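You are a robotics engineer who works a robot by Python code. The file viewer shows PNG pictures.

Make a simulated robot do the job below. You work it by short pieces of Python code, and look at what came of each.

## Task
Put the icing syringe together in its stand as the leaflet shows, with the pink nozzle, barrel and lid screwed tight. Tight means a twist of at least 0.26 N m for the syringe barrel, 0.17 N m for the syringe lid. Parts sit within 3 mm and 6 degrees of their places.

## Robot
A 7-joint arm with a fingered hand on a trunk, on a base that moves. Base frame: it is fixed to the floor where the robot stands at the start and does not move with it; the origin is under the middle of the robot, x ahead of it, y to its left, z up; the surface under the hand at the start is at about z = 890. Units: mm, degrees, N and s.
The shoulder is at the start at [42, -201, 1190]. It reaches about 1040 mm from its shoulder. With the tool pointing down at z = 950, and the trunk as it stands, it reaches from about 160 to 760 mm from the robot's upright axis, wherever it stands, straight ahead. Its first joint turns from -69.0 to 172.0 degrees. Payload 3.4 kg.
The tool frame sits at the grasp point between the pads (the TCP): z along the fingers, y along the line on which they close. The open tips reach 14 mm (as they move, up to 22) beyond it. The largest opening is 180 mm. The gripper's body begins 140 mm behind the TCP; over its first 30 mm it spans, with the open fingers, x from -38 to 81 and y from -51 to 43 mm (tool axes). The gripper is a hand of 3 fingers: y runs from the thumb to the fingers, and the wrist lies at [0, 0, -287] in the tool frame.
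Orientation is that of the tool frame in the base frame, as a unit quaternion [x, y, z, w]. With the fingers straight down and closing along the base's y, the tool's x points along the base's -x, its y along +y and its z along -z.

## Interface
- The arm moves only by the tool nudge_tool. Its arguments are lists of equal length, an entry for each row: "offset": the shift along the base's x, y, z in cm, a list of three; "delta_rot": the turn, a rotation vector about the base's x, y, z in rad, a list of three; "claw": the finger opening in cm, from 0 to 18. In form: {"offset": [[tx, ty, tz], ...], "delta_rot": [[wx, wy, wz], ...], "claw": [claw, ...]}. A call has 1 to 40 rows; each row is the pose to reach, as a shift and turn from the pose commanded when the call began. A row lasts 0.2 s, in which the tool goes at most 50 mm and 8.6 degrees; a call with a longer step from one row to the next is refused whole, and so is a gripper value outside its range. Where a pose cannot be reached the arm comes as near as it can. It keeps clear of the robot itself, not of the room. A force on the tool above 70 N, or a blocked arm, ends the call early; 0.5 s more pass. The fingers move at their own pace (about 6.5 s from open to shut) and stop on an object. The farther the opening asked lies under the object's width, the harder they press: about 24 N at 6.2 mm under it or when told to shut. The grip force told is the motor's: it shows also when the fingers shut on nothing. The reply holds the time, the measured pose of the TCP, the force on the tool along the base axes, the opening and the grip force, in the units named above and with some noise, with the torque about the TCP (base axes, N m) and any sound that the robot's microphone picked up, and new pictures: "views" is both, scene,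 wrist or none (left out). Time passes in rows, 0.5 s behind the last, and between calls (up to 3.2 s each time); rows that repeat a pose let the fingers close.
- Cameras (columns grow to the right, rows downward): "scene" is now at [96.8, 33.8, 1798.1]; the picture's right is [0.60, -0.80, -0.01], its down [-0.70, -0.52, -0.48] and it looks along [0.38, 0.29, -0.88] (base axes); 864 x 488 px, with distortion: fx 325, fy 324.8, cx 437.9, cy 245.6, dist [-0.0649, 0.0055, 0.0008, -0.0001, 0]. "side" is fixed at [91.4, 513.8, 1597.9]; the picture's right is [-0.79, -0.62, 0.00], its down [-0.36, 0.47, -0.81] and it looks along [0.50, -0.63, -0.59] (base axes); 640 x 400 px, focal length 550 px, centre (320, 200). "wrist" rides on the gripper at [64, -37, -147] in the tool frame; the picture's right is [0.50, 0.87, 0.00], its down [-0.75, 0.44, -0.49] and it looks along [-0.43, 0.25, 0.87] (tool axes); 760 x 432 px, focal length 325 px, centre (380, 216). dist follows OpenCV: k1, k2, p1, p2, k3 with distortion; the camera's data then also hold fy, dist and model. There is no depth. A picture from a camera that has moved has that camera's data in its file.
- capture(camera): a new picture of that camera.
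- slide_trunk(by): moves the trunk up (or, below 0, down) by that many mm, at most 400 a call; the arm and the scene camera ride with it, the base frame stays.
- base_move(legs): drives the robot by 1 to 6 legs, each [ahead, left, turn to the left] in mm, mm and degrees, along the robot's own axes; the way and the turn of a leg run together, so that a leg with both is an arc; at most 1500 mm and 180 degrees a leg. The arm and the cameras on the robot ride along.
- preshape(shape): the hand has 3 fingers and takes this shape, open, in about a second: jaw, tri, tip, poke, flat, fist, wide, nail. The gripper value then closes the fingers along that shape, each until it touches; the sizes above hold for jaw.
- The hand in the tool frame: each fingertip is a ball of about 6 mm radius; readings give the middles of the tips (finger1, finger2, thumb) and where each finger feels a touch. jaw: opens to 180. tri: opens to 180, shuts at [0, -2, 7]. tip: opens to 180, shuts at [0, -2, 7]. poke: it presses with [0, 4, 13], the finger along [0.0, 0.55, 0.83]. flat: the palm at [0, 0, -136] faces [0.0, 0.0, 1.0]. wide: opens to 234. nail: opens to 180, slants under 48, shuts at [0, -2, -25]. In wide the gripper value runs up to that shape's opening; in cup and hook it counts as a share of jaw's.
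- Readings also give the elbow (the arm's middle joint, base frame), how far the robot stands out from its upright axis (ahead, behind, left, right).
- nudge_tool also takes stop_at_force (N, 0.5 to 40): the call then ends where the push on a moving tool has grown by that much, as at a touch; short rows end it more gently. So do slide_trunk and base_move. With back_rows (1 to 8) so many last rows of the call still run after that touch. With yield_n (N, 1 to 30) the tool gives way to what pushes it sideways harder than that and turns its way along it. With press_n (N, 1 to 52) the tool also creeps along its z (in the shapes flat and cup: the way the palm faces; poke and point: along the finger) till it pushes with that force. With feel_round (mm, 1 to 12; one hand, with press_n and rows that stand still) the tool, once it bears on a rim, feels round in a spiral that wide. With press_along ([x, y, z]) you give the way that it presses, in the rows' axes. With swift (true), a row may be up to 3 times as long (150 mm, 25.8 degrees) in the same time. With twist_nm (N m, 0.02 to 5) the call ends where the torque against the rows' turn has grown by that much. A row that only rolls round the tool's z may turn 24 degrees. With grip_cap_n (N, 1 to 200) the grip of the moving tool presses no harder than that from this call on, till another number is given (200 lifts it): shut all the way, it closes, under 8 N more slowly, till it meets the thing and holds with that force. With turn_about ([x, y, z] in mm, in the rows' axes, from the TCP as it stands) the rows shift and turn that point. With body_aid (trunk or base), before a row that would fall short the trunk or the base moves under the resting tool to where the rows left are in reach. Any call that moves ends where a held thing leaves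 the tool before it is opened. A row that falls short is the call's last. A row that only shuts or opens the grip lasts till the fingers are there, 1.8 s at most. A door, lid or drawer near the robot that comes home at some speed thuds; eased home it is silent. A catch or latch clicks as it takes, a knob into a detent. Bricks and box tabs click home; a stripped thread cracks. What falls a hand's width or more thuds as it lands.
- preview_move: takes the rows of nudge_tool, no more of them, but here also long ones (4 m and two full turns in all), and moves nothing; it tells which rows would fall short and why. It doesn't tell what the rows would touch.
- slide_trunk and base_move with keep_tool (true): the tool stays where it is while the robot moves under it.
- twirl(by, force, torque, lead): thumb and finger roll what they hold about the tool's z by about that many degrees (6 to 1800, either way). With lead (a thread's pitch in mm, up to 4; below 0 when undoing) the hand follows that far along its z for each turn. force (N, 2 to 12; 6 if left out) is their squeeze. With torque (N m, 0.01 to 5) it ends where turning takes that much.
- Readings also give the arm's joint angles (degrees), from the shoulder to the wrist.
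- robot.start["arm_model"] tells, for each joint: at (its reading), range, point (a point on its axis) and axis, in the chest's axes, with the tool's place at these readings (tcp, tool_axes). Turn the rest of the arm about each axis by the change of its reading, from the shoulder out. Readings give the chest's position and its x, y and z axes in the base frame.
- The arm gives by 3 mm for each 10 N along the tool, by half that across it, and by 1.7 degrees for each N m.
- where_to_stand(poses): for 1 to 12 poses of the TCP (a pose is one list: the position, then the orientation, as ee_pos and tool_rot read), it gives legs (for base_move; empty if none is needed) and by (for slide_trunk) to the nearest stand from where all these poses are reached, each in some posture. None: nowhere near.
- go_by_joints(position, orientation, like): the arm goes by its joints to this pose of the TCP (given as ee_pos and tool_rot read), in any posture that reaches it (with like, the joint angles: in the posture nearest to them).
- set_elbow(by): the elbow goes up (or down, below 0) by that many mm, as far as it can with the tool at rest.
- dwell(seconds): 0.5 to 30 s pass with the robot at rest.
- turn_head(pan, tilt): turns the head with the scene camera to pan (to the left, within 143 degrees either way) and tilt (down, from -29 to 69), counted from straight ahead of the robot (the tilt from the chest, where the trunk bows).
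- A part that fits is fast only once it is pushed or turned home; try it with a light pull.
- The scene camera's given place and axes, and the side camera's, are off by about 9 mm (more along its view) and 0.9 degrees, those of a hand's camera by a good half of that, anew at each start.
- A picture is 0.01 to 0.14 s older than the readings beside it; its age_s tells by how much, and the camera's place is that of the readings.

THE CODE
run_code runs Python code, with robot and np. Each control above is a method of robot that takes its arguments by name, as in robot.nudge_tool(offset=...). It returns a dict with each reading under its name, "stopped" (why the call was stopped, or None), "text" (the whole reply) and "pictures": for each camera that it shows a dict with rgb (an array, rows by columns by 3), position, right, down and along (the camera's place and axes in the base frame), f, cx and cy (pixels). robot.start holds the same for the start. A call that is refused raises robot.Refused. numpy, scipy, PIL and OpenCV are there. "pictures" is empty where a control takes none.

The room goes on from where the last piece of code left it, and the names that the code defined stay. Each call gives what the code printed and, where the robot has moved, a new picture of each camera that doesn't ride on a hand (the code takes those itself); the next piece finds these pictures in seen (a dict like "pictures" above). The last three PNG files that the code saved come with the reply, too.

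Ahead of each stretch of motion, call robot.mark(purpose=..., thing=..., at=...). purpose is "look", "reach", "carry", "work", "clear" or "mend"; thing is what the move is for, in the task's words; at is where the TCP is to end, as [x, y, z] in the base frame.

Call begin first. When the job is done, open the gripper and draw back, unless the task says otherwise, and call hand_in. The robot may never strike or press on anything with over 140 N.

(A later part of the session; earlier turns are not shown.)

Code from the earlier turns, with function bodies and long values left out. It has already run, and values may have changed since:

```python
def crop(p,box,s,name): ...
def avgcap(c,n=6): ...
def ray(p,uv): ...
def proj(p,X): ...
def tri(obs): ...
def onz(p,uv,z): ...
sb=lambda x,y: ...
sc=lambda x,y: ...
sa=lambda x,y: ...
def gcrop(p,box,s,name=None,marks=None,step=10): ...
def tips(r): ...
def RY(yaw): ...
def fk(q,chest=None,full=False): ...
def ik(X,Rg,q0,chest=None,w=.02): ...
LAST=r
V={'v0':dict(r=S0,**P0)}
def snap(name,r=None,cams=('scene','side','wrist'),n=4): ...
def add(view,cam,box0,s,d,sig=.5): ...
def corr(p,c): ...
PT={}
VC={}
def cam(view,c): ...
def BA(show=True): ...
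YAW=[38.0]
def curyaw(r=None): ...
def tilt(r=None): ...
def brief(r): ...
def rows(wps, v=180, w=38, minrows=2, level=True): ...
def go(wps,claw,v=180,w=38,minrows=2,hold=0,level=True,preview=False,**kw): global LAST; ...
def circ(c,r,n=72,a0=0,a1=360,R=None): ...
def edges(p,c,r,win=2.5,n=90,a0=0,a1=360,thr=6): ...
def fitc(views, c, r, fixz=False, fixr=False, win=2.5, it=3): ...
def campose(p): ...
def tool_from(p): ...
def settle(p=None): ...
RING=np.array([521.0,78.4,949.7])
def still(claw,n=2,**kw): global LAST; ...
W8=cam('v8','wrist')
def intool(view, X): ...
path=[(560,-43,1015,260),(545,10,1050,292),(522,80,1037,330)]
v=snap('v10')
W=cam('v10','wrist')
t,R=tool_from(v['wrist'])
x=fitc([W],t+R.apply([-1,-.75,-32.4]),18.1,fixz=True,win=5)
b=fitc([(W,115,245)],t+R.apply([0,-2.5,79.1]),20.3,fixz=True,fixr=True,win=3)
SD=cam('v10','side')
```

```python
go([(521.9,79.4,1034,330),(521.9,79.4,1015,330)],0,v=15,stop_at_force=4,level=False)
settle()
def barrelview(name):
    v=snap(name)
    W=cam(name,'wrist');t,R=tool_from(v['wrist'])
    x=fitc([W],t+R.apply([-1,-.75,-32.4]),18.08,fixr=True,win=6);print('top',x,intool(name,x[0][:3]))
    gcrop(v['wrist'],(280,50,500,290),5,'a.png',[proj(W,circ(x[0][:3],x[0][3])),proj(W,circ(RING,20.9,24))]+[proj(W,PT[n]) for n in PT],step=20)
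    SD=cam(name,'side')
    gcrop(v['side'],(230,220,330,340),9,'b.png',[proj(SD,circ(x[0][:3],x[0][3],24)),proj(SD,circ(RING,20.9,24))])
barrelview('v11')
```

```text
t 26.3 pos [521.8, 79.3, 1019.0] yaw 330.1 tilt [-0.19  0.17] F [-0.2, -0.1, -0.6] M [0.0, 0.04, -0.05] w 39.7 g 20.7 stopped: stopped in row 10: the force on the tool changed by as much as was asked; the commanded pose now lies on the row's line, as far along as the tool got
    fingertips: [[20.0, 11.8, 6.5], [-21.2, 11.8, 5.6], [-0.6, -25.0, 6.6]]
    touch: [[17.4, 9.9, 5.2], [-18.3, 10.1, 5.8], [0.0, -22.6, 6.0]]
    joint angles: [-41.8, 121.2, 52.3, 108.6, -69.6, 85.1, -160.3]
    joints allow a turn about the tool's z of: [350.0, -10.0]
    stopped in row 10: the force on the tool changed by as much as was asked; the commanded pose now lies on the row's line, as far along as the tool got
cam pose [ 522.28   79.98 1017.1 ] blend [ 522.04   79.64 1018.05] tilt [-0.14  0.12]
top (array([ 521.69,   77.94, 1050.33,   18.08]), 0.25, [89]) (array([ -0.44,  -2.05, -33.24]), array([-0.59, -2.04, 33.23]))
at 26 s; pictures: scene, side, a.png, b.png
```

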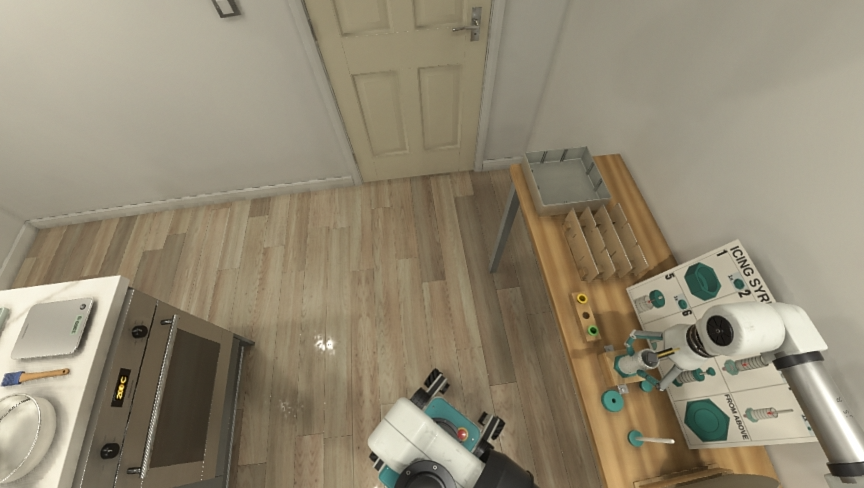

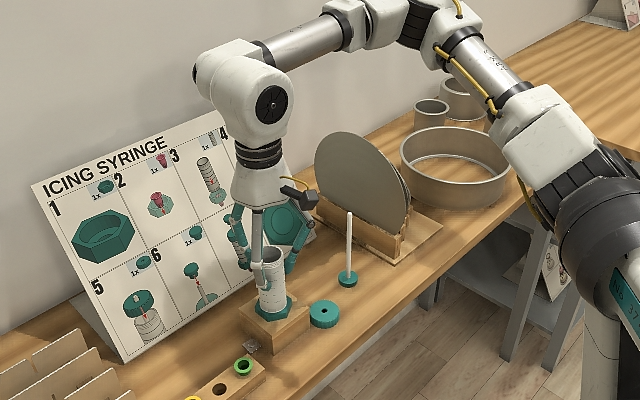

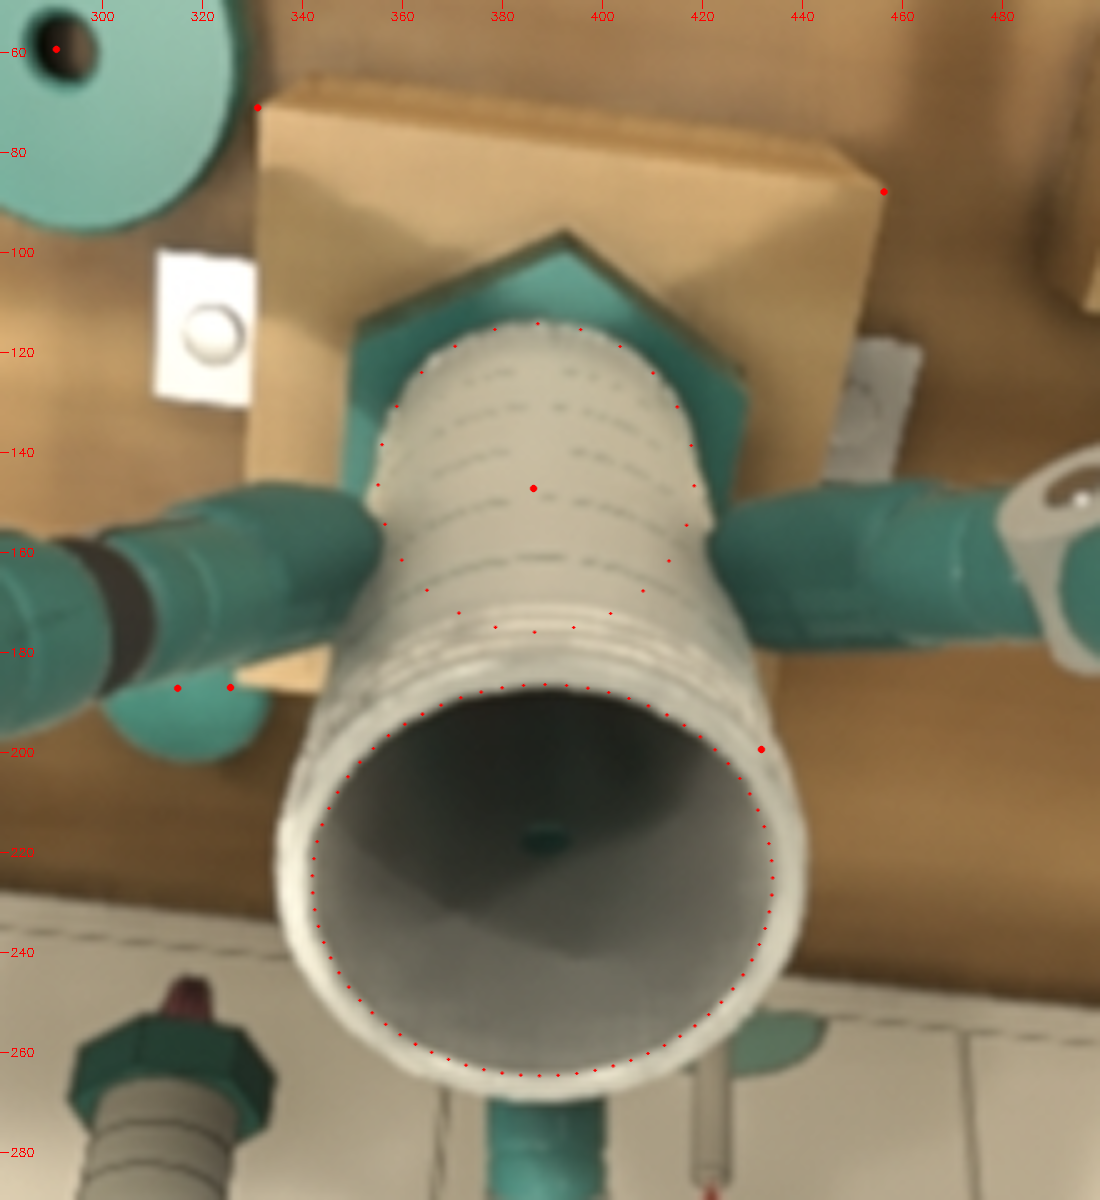

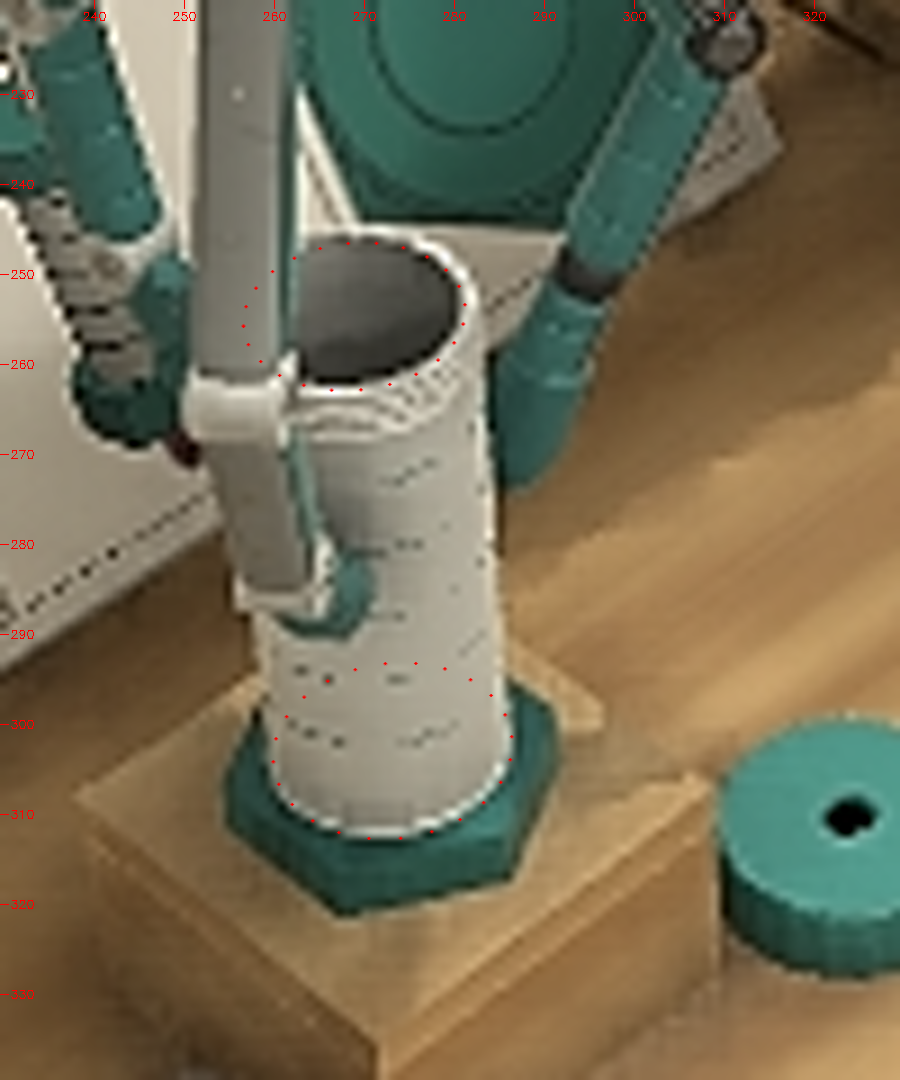

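```python
def screw(steps,about,claw=0,hold=0,dz=0,**kw):
    global LAST
    a=np.cumsum(steps);a=list(a)+[a[-1]]*hold
    y0=curyaw();j0=LAST['joint angles'][6]
    LAST=robot.nudge_tool(offset=[[0,0,float(dz*x/a[-1]/10)] for x in a],delta_rot=[[0,0,-float(np.radians(x))] for x in a],claw=[claw/10]*len(a),turn_about=[float(x) for x in about],**kw)
    YAW[0]=y0-(LAST['joint angles'][6]-j0);YAW[0]=curyaw();brief(LAST);return LAST
robot.mark(purpose="work",thing="syringe barrel",at=[521,78.4,1015])
screw([4]+[8.4]*25+[6,5]+[4]*12,(-1.0,-1.2,0),press_n=4,twist_nm=0.15)
settle()
barrelview('v12')
```

```text
t 34.9 pos [520.2, 78.4, 1015.2] yaw 57.0 tilt [-0.3  -0.16] F [-0.6, -0.2, 3.1] M [-0.01, 0.0, 0.05] w 40.0 g 24.4 stopped: None
    fingertips: [[19.9, 10.9, 6.6], [-19.6, 12.2, 6.5], [-0.6, -25.0, 6.6]]
    touch: [[16.8, 10.2, 6.1], [-18.1, 9.1, 5.9], [0.5, -21.5, 6.2]]
    joint angles: [-16.2, 146.6, 7.4, 111.9, -41.9, 56.8, 92.5]
    joints allow a turn about the tool's z of: [80.0, -280.0]
cam pose [ 520.77   78.81 1015.28] blend [ 520.49   78.6  1015.24] tilt [-0.4  -0.09]
top (array([ 522.88,   77.58, 1049.03,   18.08]), 0.12, [88]) (array([  0.04,  -2.2 , -33.77]), array([ 2.11, -1.22, 33.75]))
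at 35 s; pictures: scene, side, a.png, b.png
```

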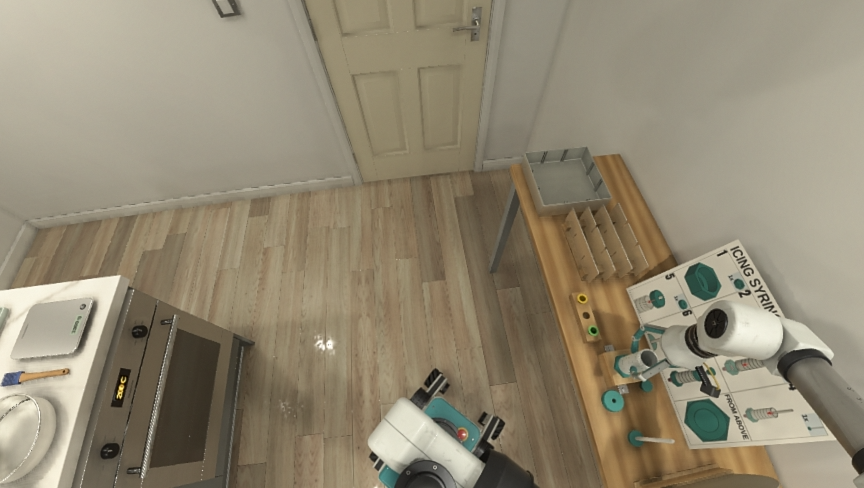

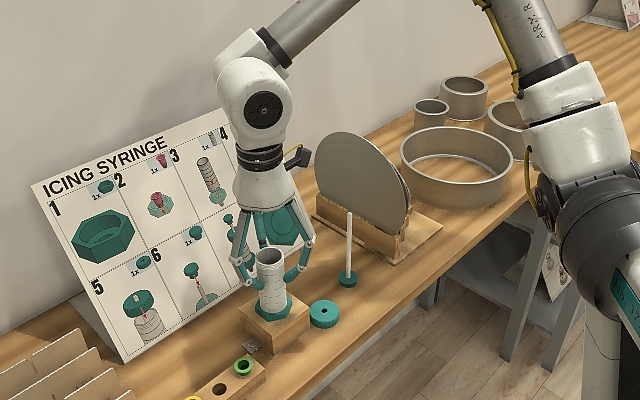

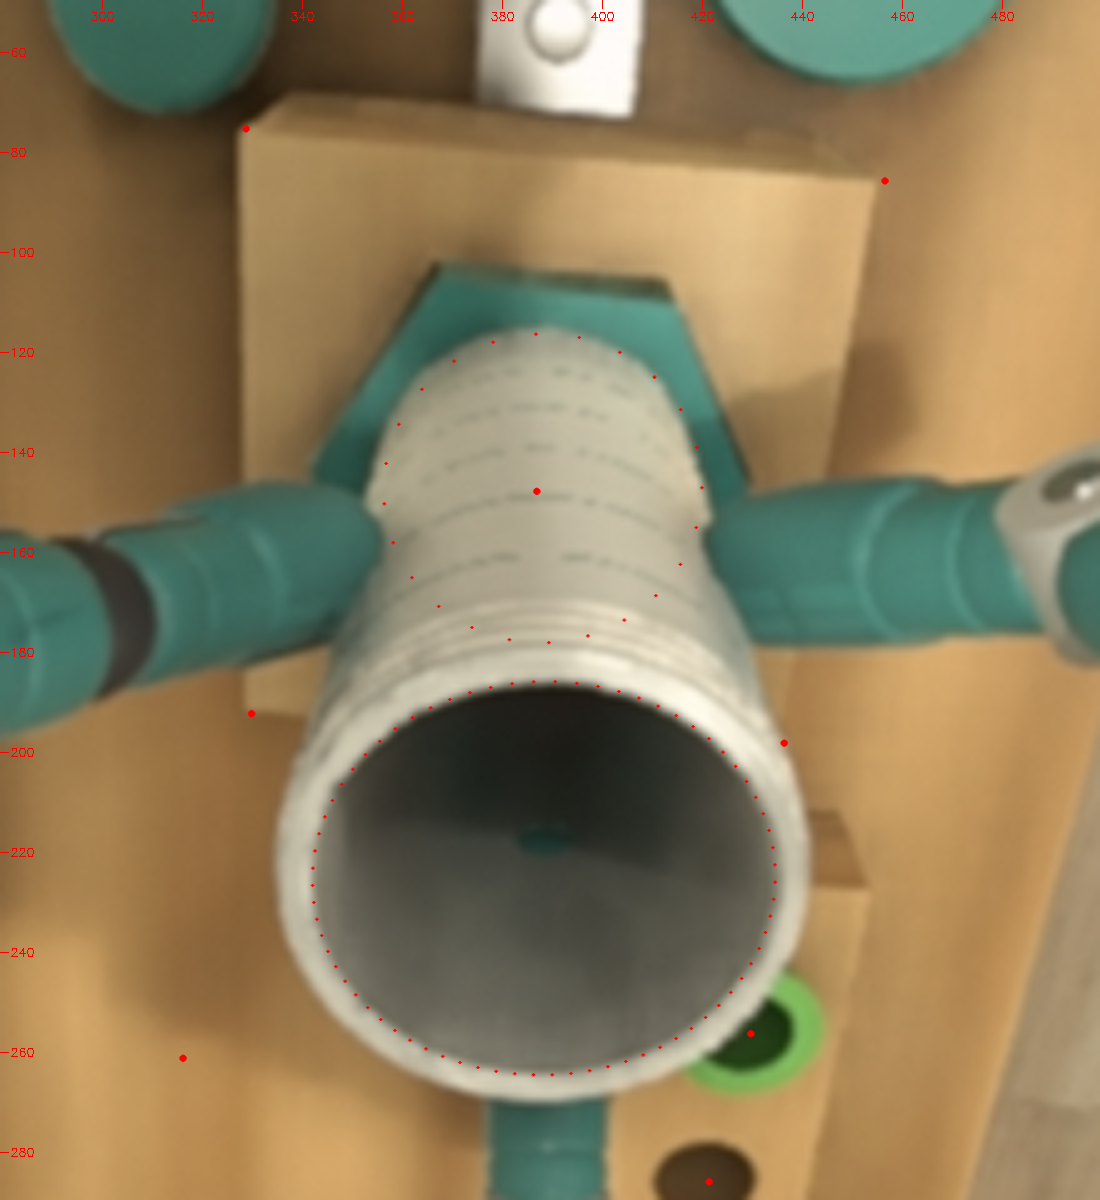

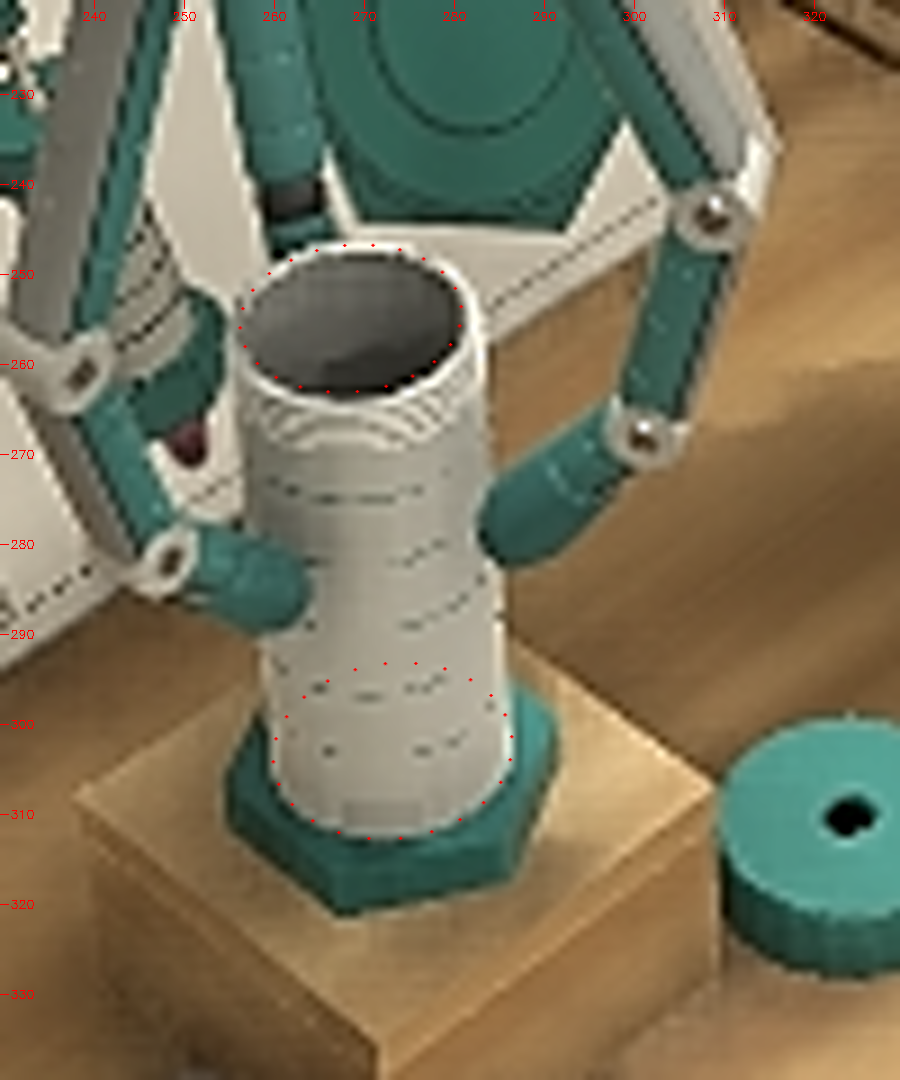

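```python
screw([3]*25,(1.0,-0.6,0),press_n=4,twist_nm=0.15)
settle()
```

```text
t 40.5 pos [522.0, 80.1, 1014.8] yaw -17.8 tilt [-0.02 -0.11] F [-2.1, 0.6, 3.1] M [-0.03, 0.03, -0.01] w 40.1 g 24.3 stopped: None
    fingertips: [[19.9, 10.9, 6.6], [-20.6, 10.6, 6.4], [-0.6, -25.0, 6.6]]
    touch: [[17.7, 10.9, 5.4], [-17.8, 9.4, 5.9], [-0.2, -21.3, 6.4]]
    joint angles: [-15.8, 148.2, 5.8, 112.1, -40.2, 55.3, 166.0]
    joints allow a turn about the tool's z of: [0.0, -360.0]
cam pose [ 523.42   81.51 1014.31] blend [ 522.71   80.81 1014.55] tilt [ 0.02 -0.02]
at 41 s; pictures: scene, side
```

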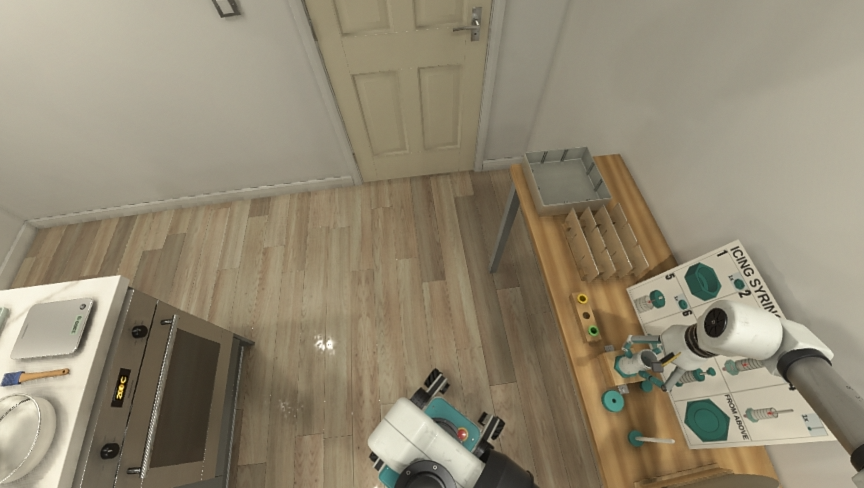

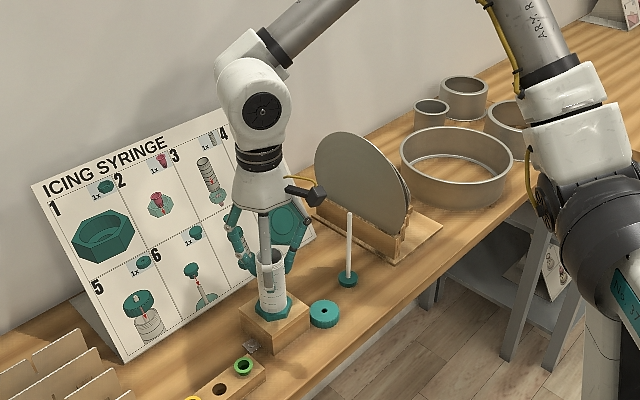

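```python
def rewind(deg,opening,shift=(0,0,0)):
    global LAST
    n=int(np.ceil((deg-24)/23));st=[12]+[(deg-24)/n]*n+[12];a=[0]+list(np.cumsum(st))
    y0=curyaw()
    off=[[0,0,0]]*len(a);rot=[[0,0,float(np.radians(x))] for x in a]
    if np.any(shift): off=off+[[float(s/10) for s in shift]];rot=rot+[rot[-1]]
    LAST=robot.nudge_tool(offset=off,delta_rot=rot,claw=[opening/10]*len(off))
    YAW[0]=y0+deg;YAW[0]=curyaw();brief(LAST)
rewind(300,54)
settle()
barrelview('v13')
```

```text
t 45.8 pos [522.8, 79.4, 1013.2] yaw 282.2 tilt [0.07 0.09] F [-0.6, 0.2, 0.0] M [0.0, -0.01, -0.01] w 53.7 g 0.1 stopped: None
    fingertips: [[29.1, 15.3, 6.9], [-29.3, 16.7, 8.9], [-0.8, -33.2, 7.0]]
    joint angles: [-42.2, 121.1, 52.3, 108.8, -70.1, 84.6, -112.2]
    joints allow a turn about the tool's z of: [300.0, -60.0]
cam pose [ 523.09   79.3  1013.22] blend [ 522.95   79.35 1013.21] tilt [0.11 0.06]
top (array([ 520.11,   77.98, 1048.16,   18.08]), 0.23, [89]) (array([ -0.67,  -3.1 , -34.95]), array([-2.98, -1.32, 34.94]))
at 46 s; pictures: scene, side, a.png, b.png
```

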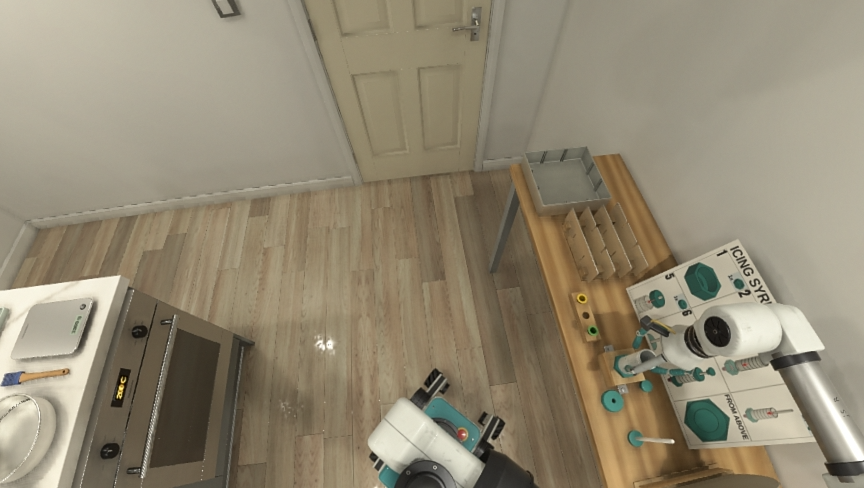

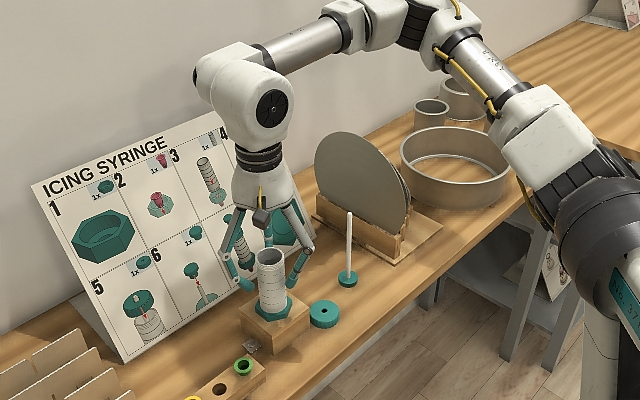

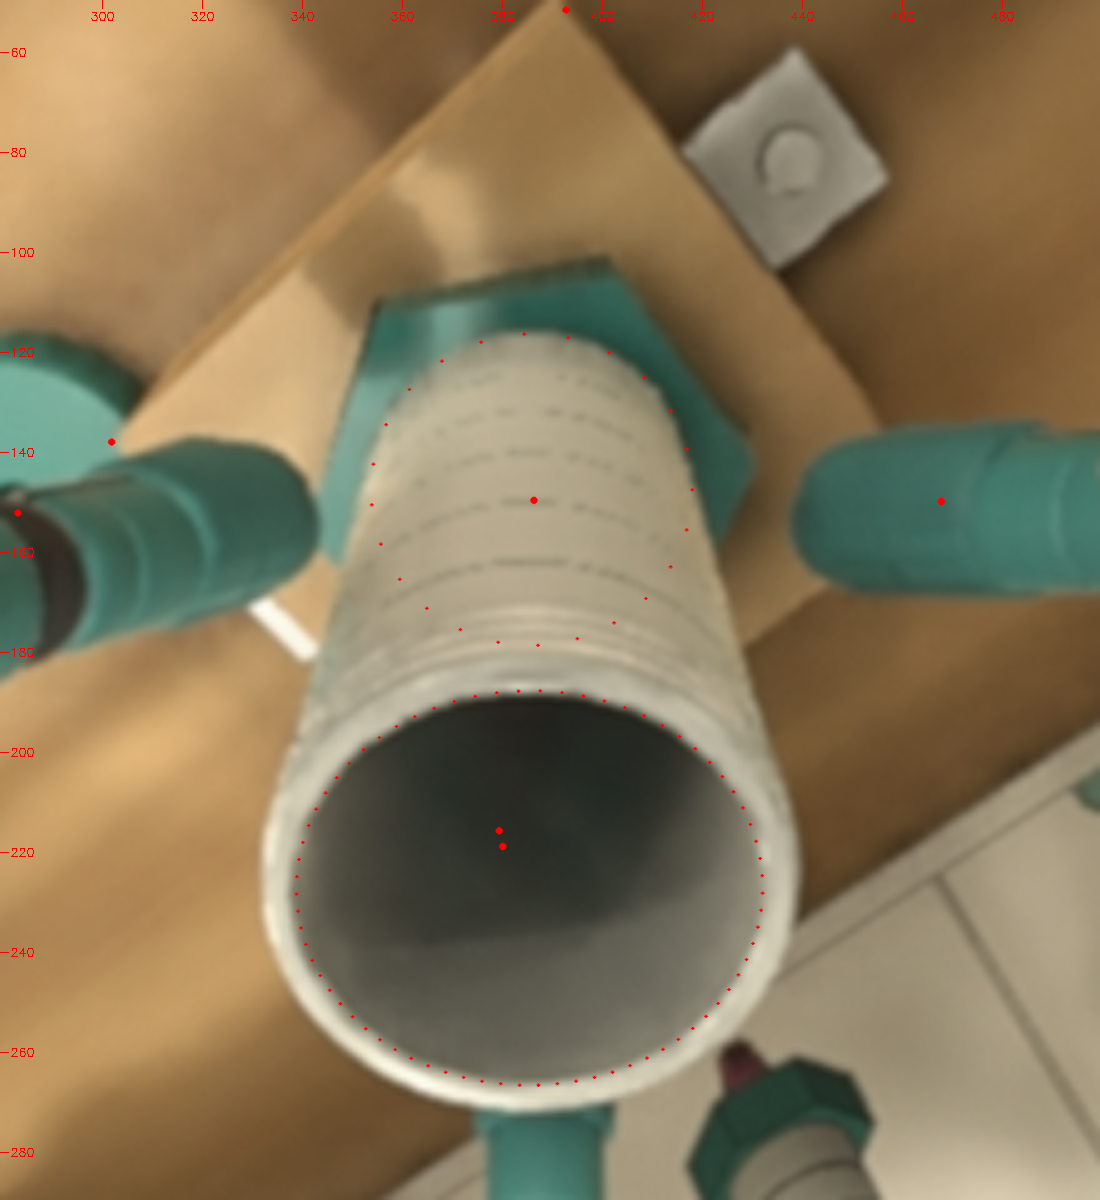

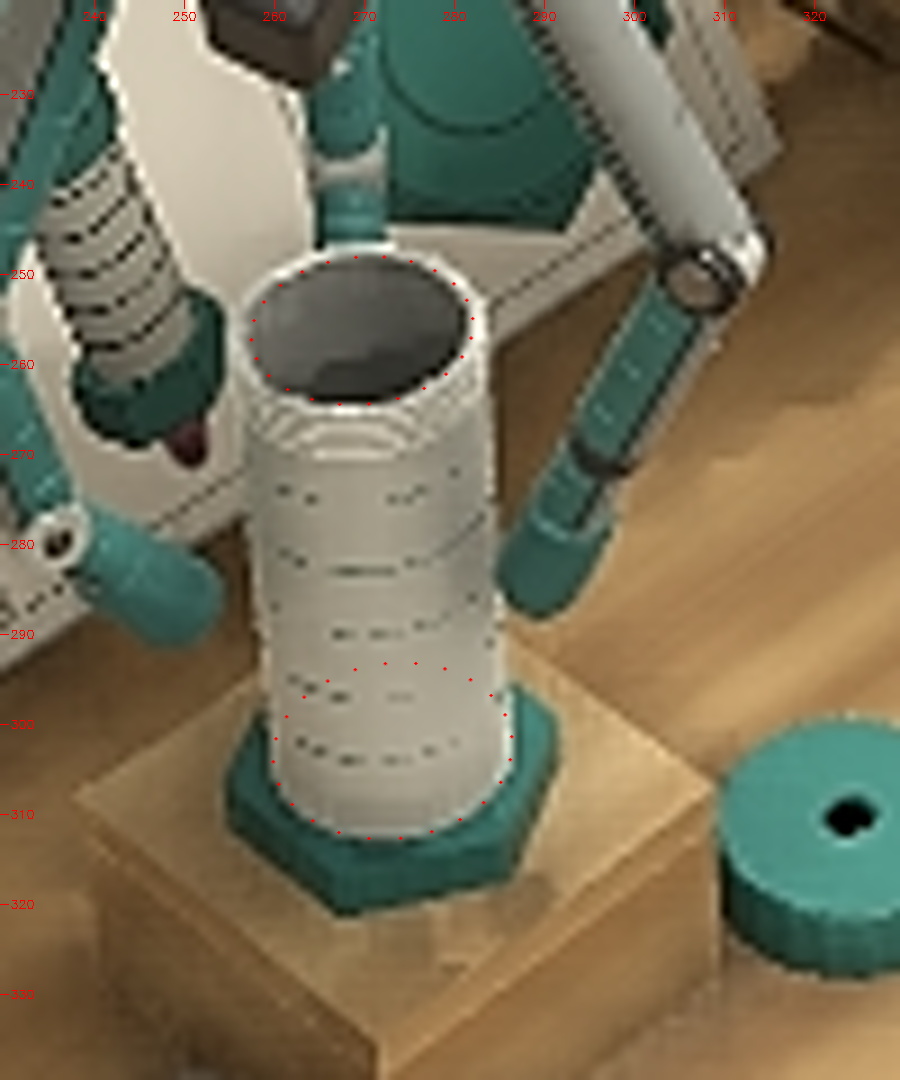

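```python
LAST=robot.nudge_tool(offset=[[-.22,-.09,0]]*2,delta_rot=[[0,0,0]]*2,claw=[0,0]);brief(LAST)
screw([4]*40,(-.7,-.4,0),press_n=4,twist_nm=0.15)
settle()
```

```text
t 46.8 pos [519.2, 79.2, 1012.5] yaw 282.0 tilt [0. 0.] F [0.0, 0.3, 0.2] M [-0.01, 0.01, 0.03] w 38.1 g 16.4 stopped: None
    fingertips: [[21.8, 12.7, 7.2], [-21.9, 13.0, 6.9], [-0.3, -24.9, 6.9]]
    touch: [[18.1, 10.0, 6.8], [-17.9, 10.7, 7.0], [-0.1, -19.8, 7.1]]
    joint angles: [-42.1, 121.0, 52.2, 109.4, -70.1, 84.5, -111.7]
    joints allow a turn about the tool's z of: [300.0, -60.0]
t 55.4 pos [519.2, 78.5, 1010.6] yaw 122.5 tilt [ 0.26 -0.01] F [3.2, 0.2, 5.5] M [-0.03, -0.04, 0.06] w 40.0 g 24.0 stopped: None
    fingertips: [[21.4, 11.3, 6.4], [-20.2, 11.4, 5.2], [0.0, -23.9, 6.1]]
    touch: [[17.3, 10.5, 5.6], [-18.0, 10.4, 6.0], [-0.5, -21.4, 6.9]]
    joint angles: [-25.9, 130.6, 28.0, 110.7, -60.2, 71.0, 41.7]
    joints allow a turn about the tool's z of: [140.0, -220.0]
cam pose [ 518.76   77.61 1010.34] blend [ 518.98   78.05 1010.47] tilt [ 0.21 -0.  ]
at 55 s; pictures: scene, side
```

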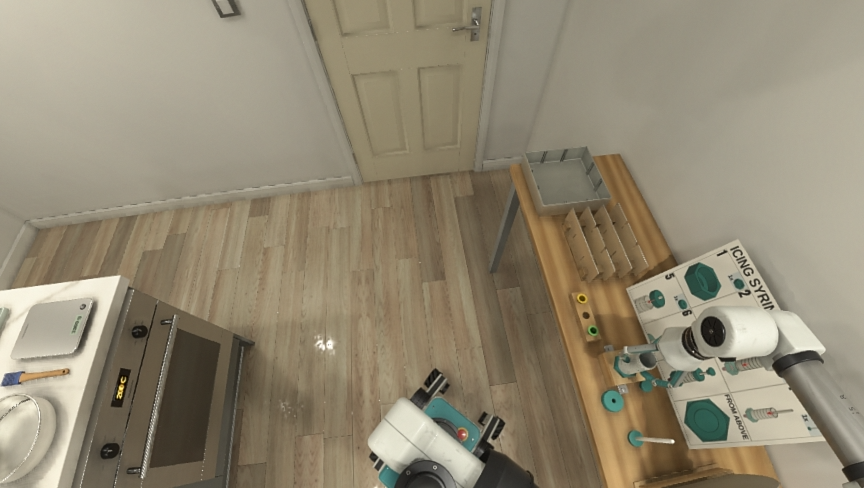

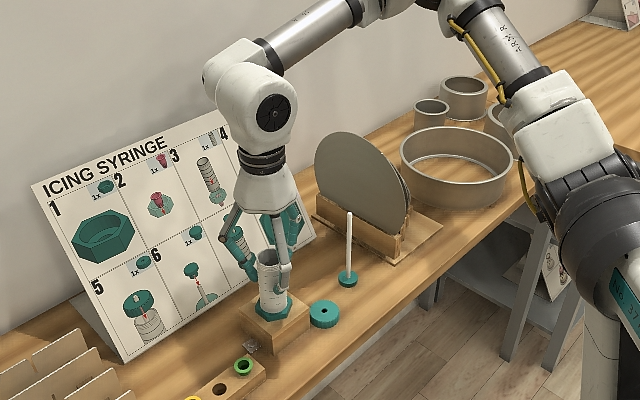

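```python
barrelview('v14')
def screw(steps,about=(0,0,0),claw=0,hold=0,shift=(0,0,0),**kw):
    global LAST
    a=np.cumsum(steps);a=list(a)+[a[-1]]*hold
    y0=curyaw();j0=LAST['joint angles'][6];m=min(4,len(steps))
    LAST=robot.nudge_tool(offset=[[float(s/10*min(1,(i+1)/m)) for s in shift] for i,x in enumerate(a)],delta_rot=[[0,0,-float(np.radians(x))] for x in a],claw=[claw/10]*len(a),turn_about=[float(x) for x in about],**kw)
    YAW[0]=y0-(LAST['joint angles'][6]-j0);YAW[0]=curyaw();brief(LAST);return LAST
screw([3.2]*40,(.5,.2,0),shift=(1.2,0,0),press_n=4,twist_nm=0.14)
settle()
barrelview('v15')
```

```text
top (array([ 519.36,   77.91, 1047.18,   18.08]), 0.28, [85]) (array([  0.12,  -0.76, -36.84]), array([ 0.6 ,  0.3 , 36.84]))
t 63.9 pos [520.9, 79.3, 1008.9] yaw -5.6 tilt [-0.12 -0.11] F [1.7, -0.1, 2.5] M [-0.02, -0.02, 0.06] w 39.5 g 23.9 stopped: None
    fingertips: [[21.4, 11.3, 6.4], [-20.2, 11.4, 5.2], [0.0, -23.9, 6.1]]
    touch: [[18.6, 9.8, 5.4], [-18.2, 10.9, 6.3], [0.7, -22.4, 6.1]]
    joint angles: [-16.0, 148.3, 5.6, 112.8, -40.6, 54.3, 154.1]
    joints allow a turn about the tool's z of: [10.0, -350.0]
cam pose [ 522.35   79.68 1009.28] blend [ 521.62   79.49 1009.09] tilt [-0.04  0.05]
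top (array([ 521.67,   77.91, 1046.36,   18.08]), 0.12, [87]) (array([  0.47,  -1.69, -37.08]), array([-0.67, -1.77, 37.08]))
at 64 s; pictures: scene, side, a.png, b.png
```

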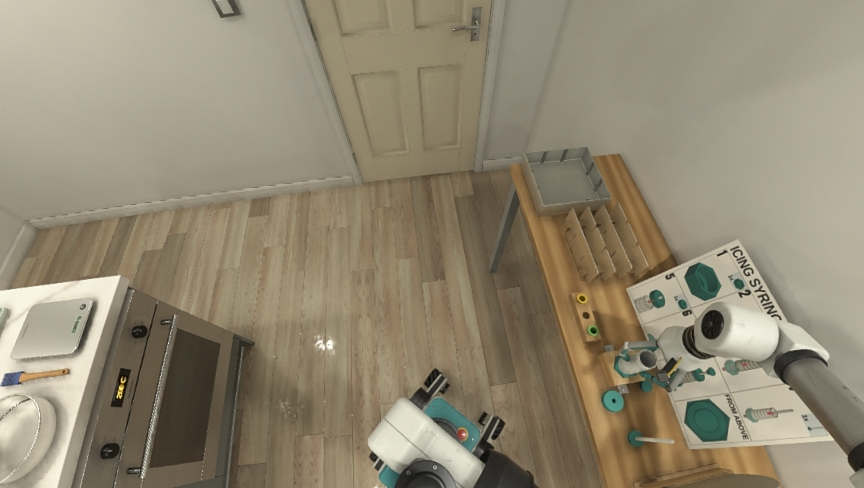

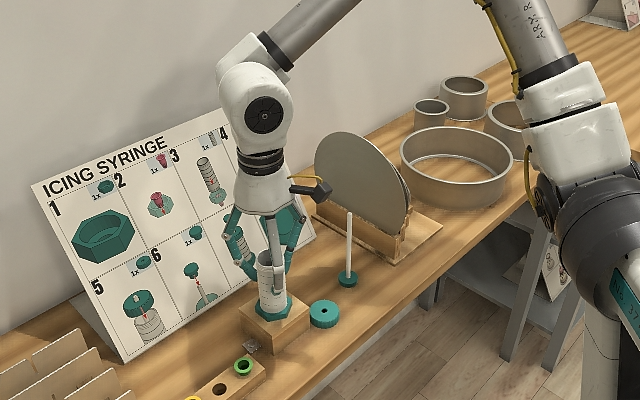

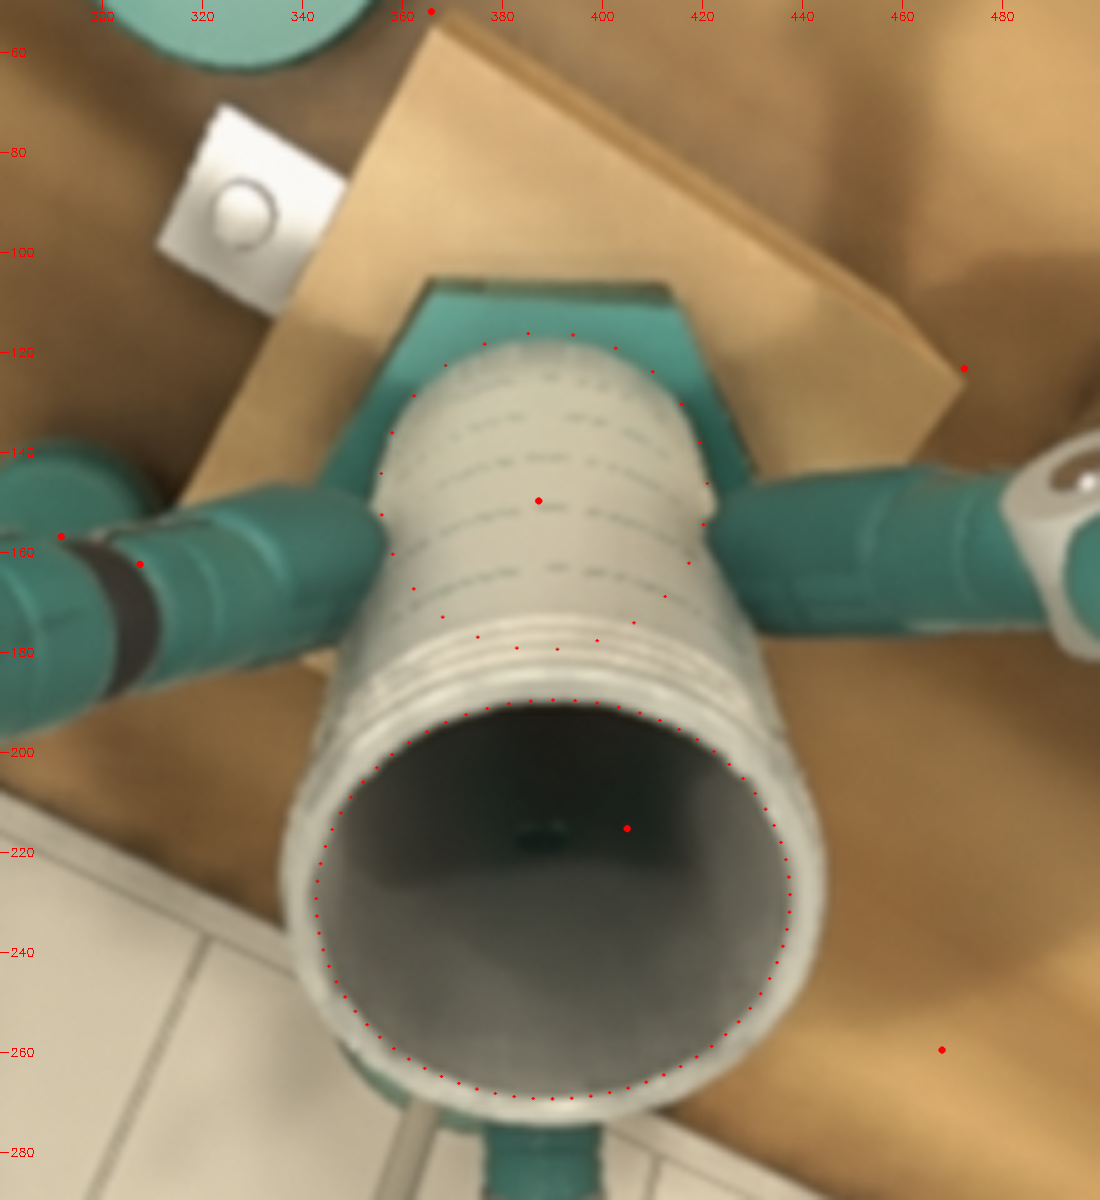

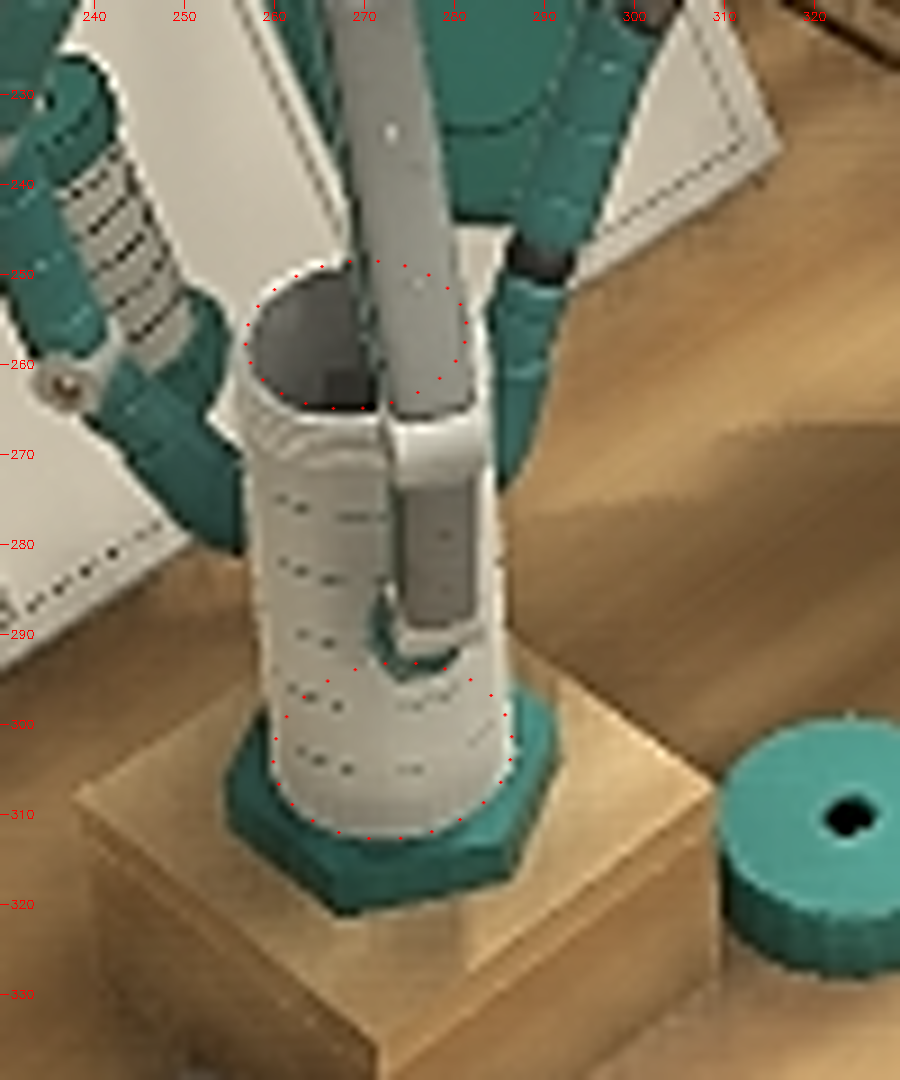

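```python
rewind(200,54)
settle()
v=snap('v16',cams=('wrist',))
W=cam('v16','wrist');t,R=tool_from(v['wrist'])
x=fitc([W],[521,78.2,1046.4],18.08,fixr=True,win=7);d=intool('v16',x[0][:3])[1];print(x,d)
sh=np.clip((d-R.apply([0,-1,0]))[:2],-3,3)*.6
LAST=robot.nudge_tool(offset=[[float(sh[0]/10),float(sh[1]/10),0]]*2,delta_rot=[[0,0,0]]*2,claw=[0,0]);brief(LAST)
screw([3]*40,(0,0,0),press_n=4,twist_nm=0.18)
settle()
```

```text
t 67.5 pos [520.8, 79.4, 1008.1] yaw 194.1 tilt [-0.11 -0.01] F [0.1, -0.2, -0.3] M [-0.04, -0.01, 0.0] w 54.3 g 0.0 stopped: None
    fingertips: [[29.2, 16.8, 8.4], [-28.8, 17.1, 8.2], [-0.5, -34.2, 6.8]]
    joint angles: [-35.7, 123.9, 42.3, 109.6, -66.9, 79.3, -25.8]
    joints allow a turn about the tool's z of: [210.0, -150.0]
cam pose [ 519.93   80.31 1006.66] blend [ 520.36   79.85 1007.38] tilt [-0.15 -0.05]
(array([ 523.11,   83.19, 1052.36,   18.08]), 0.61, [75]) [ 3.18  2.88 45.7 ]
t 68.5 pos [521.7, 79.2, 1008.1] yaw 194.0 tilt [-0.11 -0.01] F [0.0, -0.3, -1.1] M [0.0, -0.02, 0.01] w 37.2 g 23.9 stopped: None
    fingertips: [[21.4, 11.2, 7.3], [-23.0, 12.7, 7.1], [-0.1, -24.0, 7.4]]
    touch: [[17.2, 9.8, 7.0], [-20.3, 10.8, 6.7], [-0.9, -19.8, 7.3]]
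    joint angles: [-35.8, 124.1, 42.3, 109.4, -66.9, 79.2, -25.8]
    joints allow a turn about the tool's z of: [210.0, -150.0]
t 77.0 pos [521.5, 80.3, 1005.5] yaw 89.0 tilt [-0.08 -0.24] F [1.6, -1.8, 1.3] M [-0.08, -0.01, 0.15] w 38.8 g 24.1 stopped: stopped in row 36: the torque grew by the amount asked; the commanded pose is now the measured one
    fingertips: [[19.8, 10.9, 7.0], [-20.5, 14.4, 5.4], [-0.3, -21.7, 6.3]]
    touch: [[19.3, 9.7, 6.5], [-19.0, 11.8, 5.9], [-0.4, -18.9, 6.4]]
    joint angles: [-25.0, 132.9, 24.8, 110.2, -58.0, 68.6, 73.3]
    joints allow a turn about the tool's z of: [110.0, -250.0]
    stopped in row 36: the torque grew by the amount asked; the commanded pose is now the measured one
cam pose [ 521.76   79.01 1006.91] blend [ 521.63   79.65 1006.2 ] tilt [-0.19 -0.26]
at 77 s; pictures: scene, side
```

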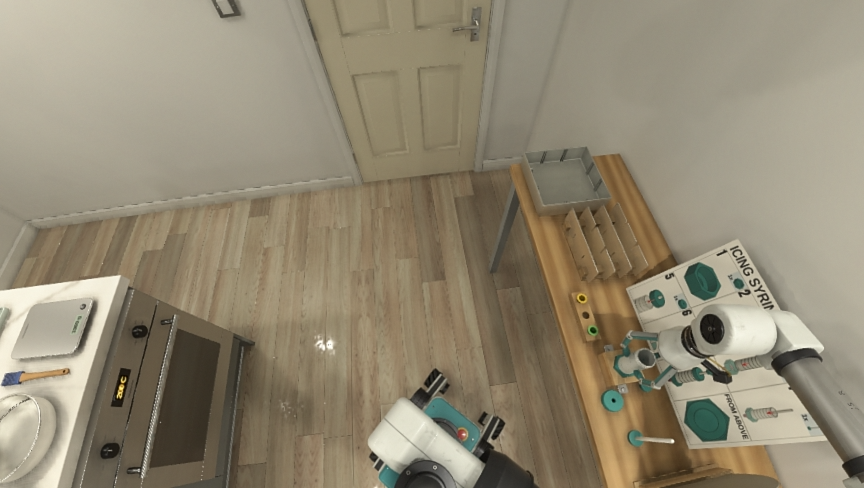

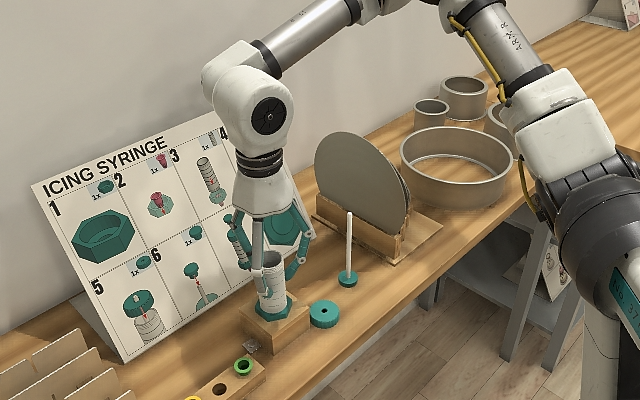

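```python
screw([1]*14,(0,0,0),twist_nm=0.2)
settle()
```

```text
t 80.3 pos [521.7, 80.4, 1005.6] yaw 82.6 tilt [-0.12 -0.56] F [-0.3, -2.8, 0.9] M [-0.11, 0.0, 0.37] w 38.5 g 24.3 stopped: stopped in row 9: the torque grew by the amount asked; the commanded pose is now the measured one
    fingertips: [[20.0, 11.9, 6.6], [-22.1, 13.0, 6.2], [-0.5, -22.8, 5.8]]
    touch: [[17.3, 10.2, 7.1], [-18.6, 12.2, 5.9], [0.6, -19.6, 5.9]]
    joint angles: [-24.4, 134.0, 23.6, 110.1, -57.0, 67.9, 79.2]
    joints allow a turn about the tool's z of: [100.0, -260.0]
    stopped in row 9: the torque grew by the amount asked; the commanded pose is now the measured one
cam pose [ 521.74   79.53 1006.1 ] blend [ 521.72   79.96 1005.85] tilt [-0.25 -0.58]
at 80 s; pictures: scene, side
```

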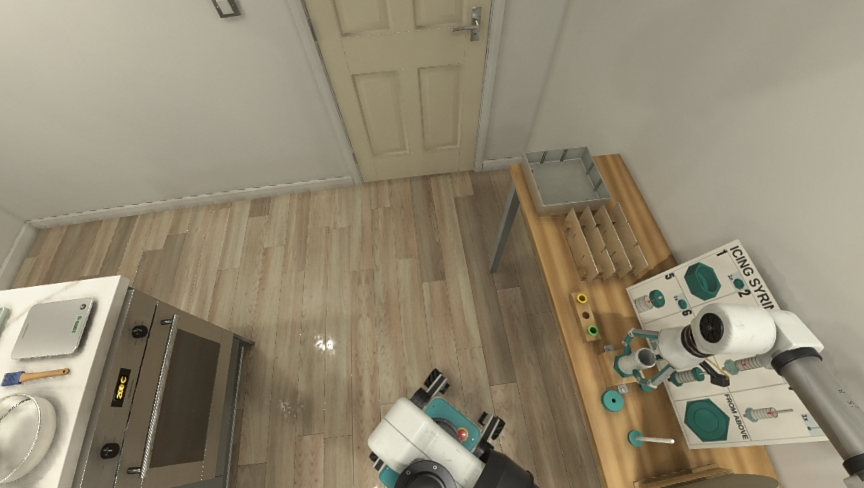

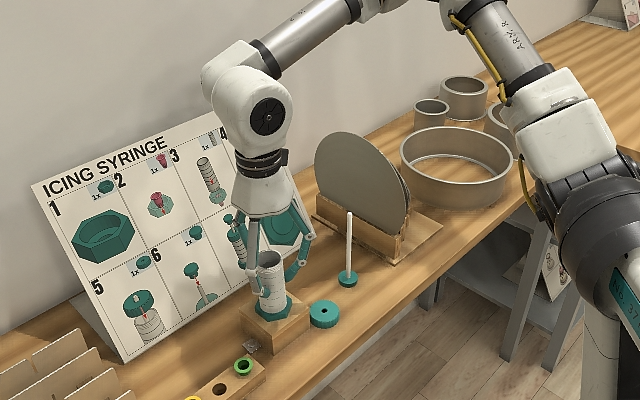

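```python
def go2(wps,claws,pre=0,v=180,w=38,level=True,**kw):
    # claws: function of row index and target position
    global LAST
    off,rot=rows(wps,v,w,2,level)
    off=[[0,0,0]]*pre+off;rot=[[0,0,0]]*pre+rot
    cl=[claws(i,np.array(LAST['ee_pos'])+10*np.array(o))/10 for i,o in enumerate(off)]
    LAST=robot.nudge_tool(offset=off,delta_rot=rot,claw=cl,**kw);YAW[0]=wps[-1][3];YAW[0]=curyaw();brief(LAST);return LAST
print('piston',fitc([cam('v1','wrist'),cam('v1','side'),cam('v1','scene')],[489.5,-82.6,900],17))
robot.mark(purpose="clear",thing="syringe barrel",at=[521,78,1070])
still(56,1)
path=[(521,78,1066,98),(505,0,1092,140),(489.6,-82.8,1066,173)]
go(path,30,preview=True)
robot.mark(purpose="reach",thing="plunger",at=[489.6,-82.8,1029])
go2(path,lambda i,p:56 if (p[2]<1075 and p[1]>40) else 30,v=150)
settle()
v=snap('v17')
W=cam('v17','wrist')
gcrop(v['wrist'],(0,0,760,432),2,'a.png',[proj(W,PT[n]) for n in PT],step=50)
gcrop(v['wrist'],(300,70,480,240),6,'b.png',[proj(W,circ(PT['rodtop'],3.7,16)),proj(W,circ(PT['piston'],17,36))],step=20)
```

```text
piston (array([488.89, -82.32, 901.27,  17.51]), 0.21, [71, 90, 84])
t 81.8 pos [522.3, 79.6, 1005.8] yaw 82.0 tilt [-0.2  -0.47] F [-0.4, 0.7, 1.1] M [0.0, 0.0, 0.03] w 55.4 g 0.1 stopped: None
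    mean force: [0.05, -0.36, 0.4]
    fingertips: [[30.3, 16.7, 6.6], [-30.9, 17.7, 6.8], [0.1, -33.7, 7.8]]
    joint angles: [-24.3, 133.9, 23.4, 110.1, -57.0, 67.8, 79.6]
    joints allow a turn about the tool's z of: [100.0, -260.0]
14 every row is in reach
fingertips at the last pose, as now bent (base frame): [[517.0, -104.0, 1059.0], [457.0, -97.0, 1059.0], [493.0, -50.0, 1058.0]]
t 85.0 pos [486.9, -82.4, 1066.6] yaw 173.1 tilt [-0.09  0.35] F [-0.4, -0.9, 0.4] M [0.02, -0.02, -0.01] w 30.1 g 0.1 stopped: None
    fingertips: [[19.3, 11.5, 6.8], [-17.7, 10.4, 6.6], [0.2, -20.7, 6.7]]
    joint angles: [0.5, 95.8, 27.8, 120.5, -72.2, 107.1, -10.1]
    joints allow a turn about the tool's z of: [180.0, -160.0]
cam pose [ 487.99  -83.24 1066.35] blend [ 487.44  -82.82 1066.47] tilt [-0.19  0.27]
at 85 s; pictures: scene, side, a.png, b.png
```

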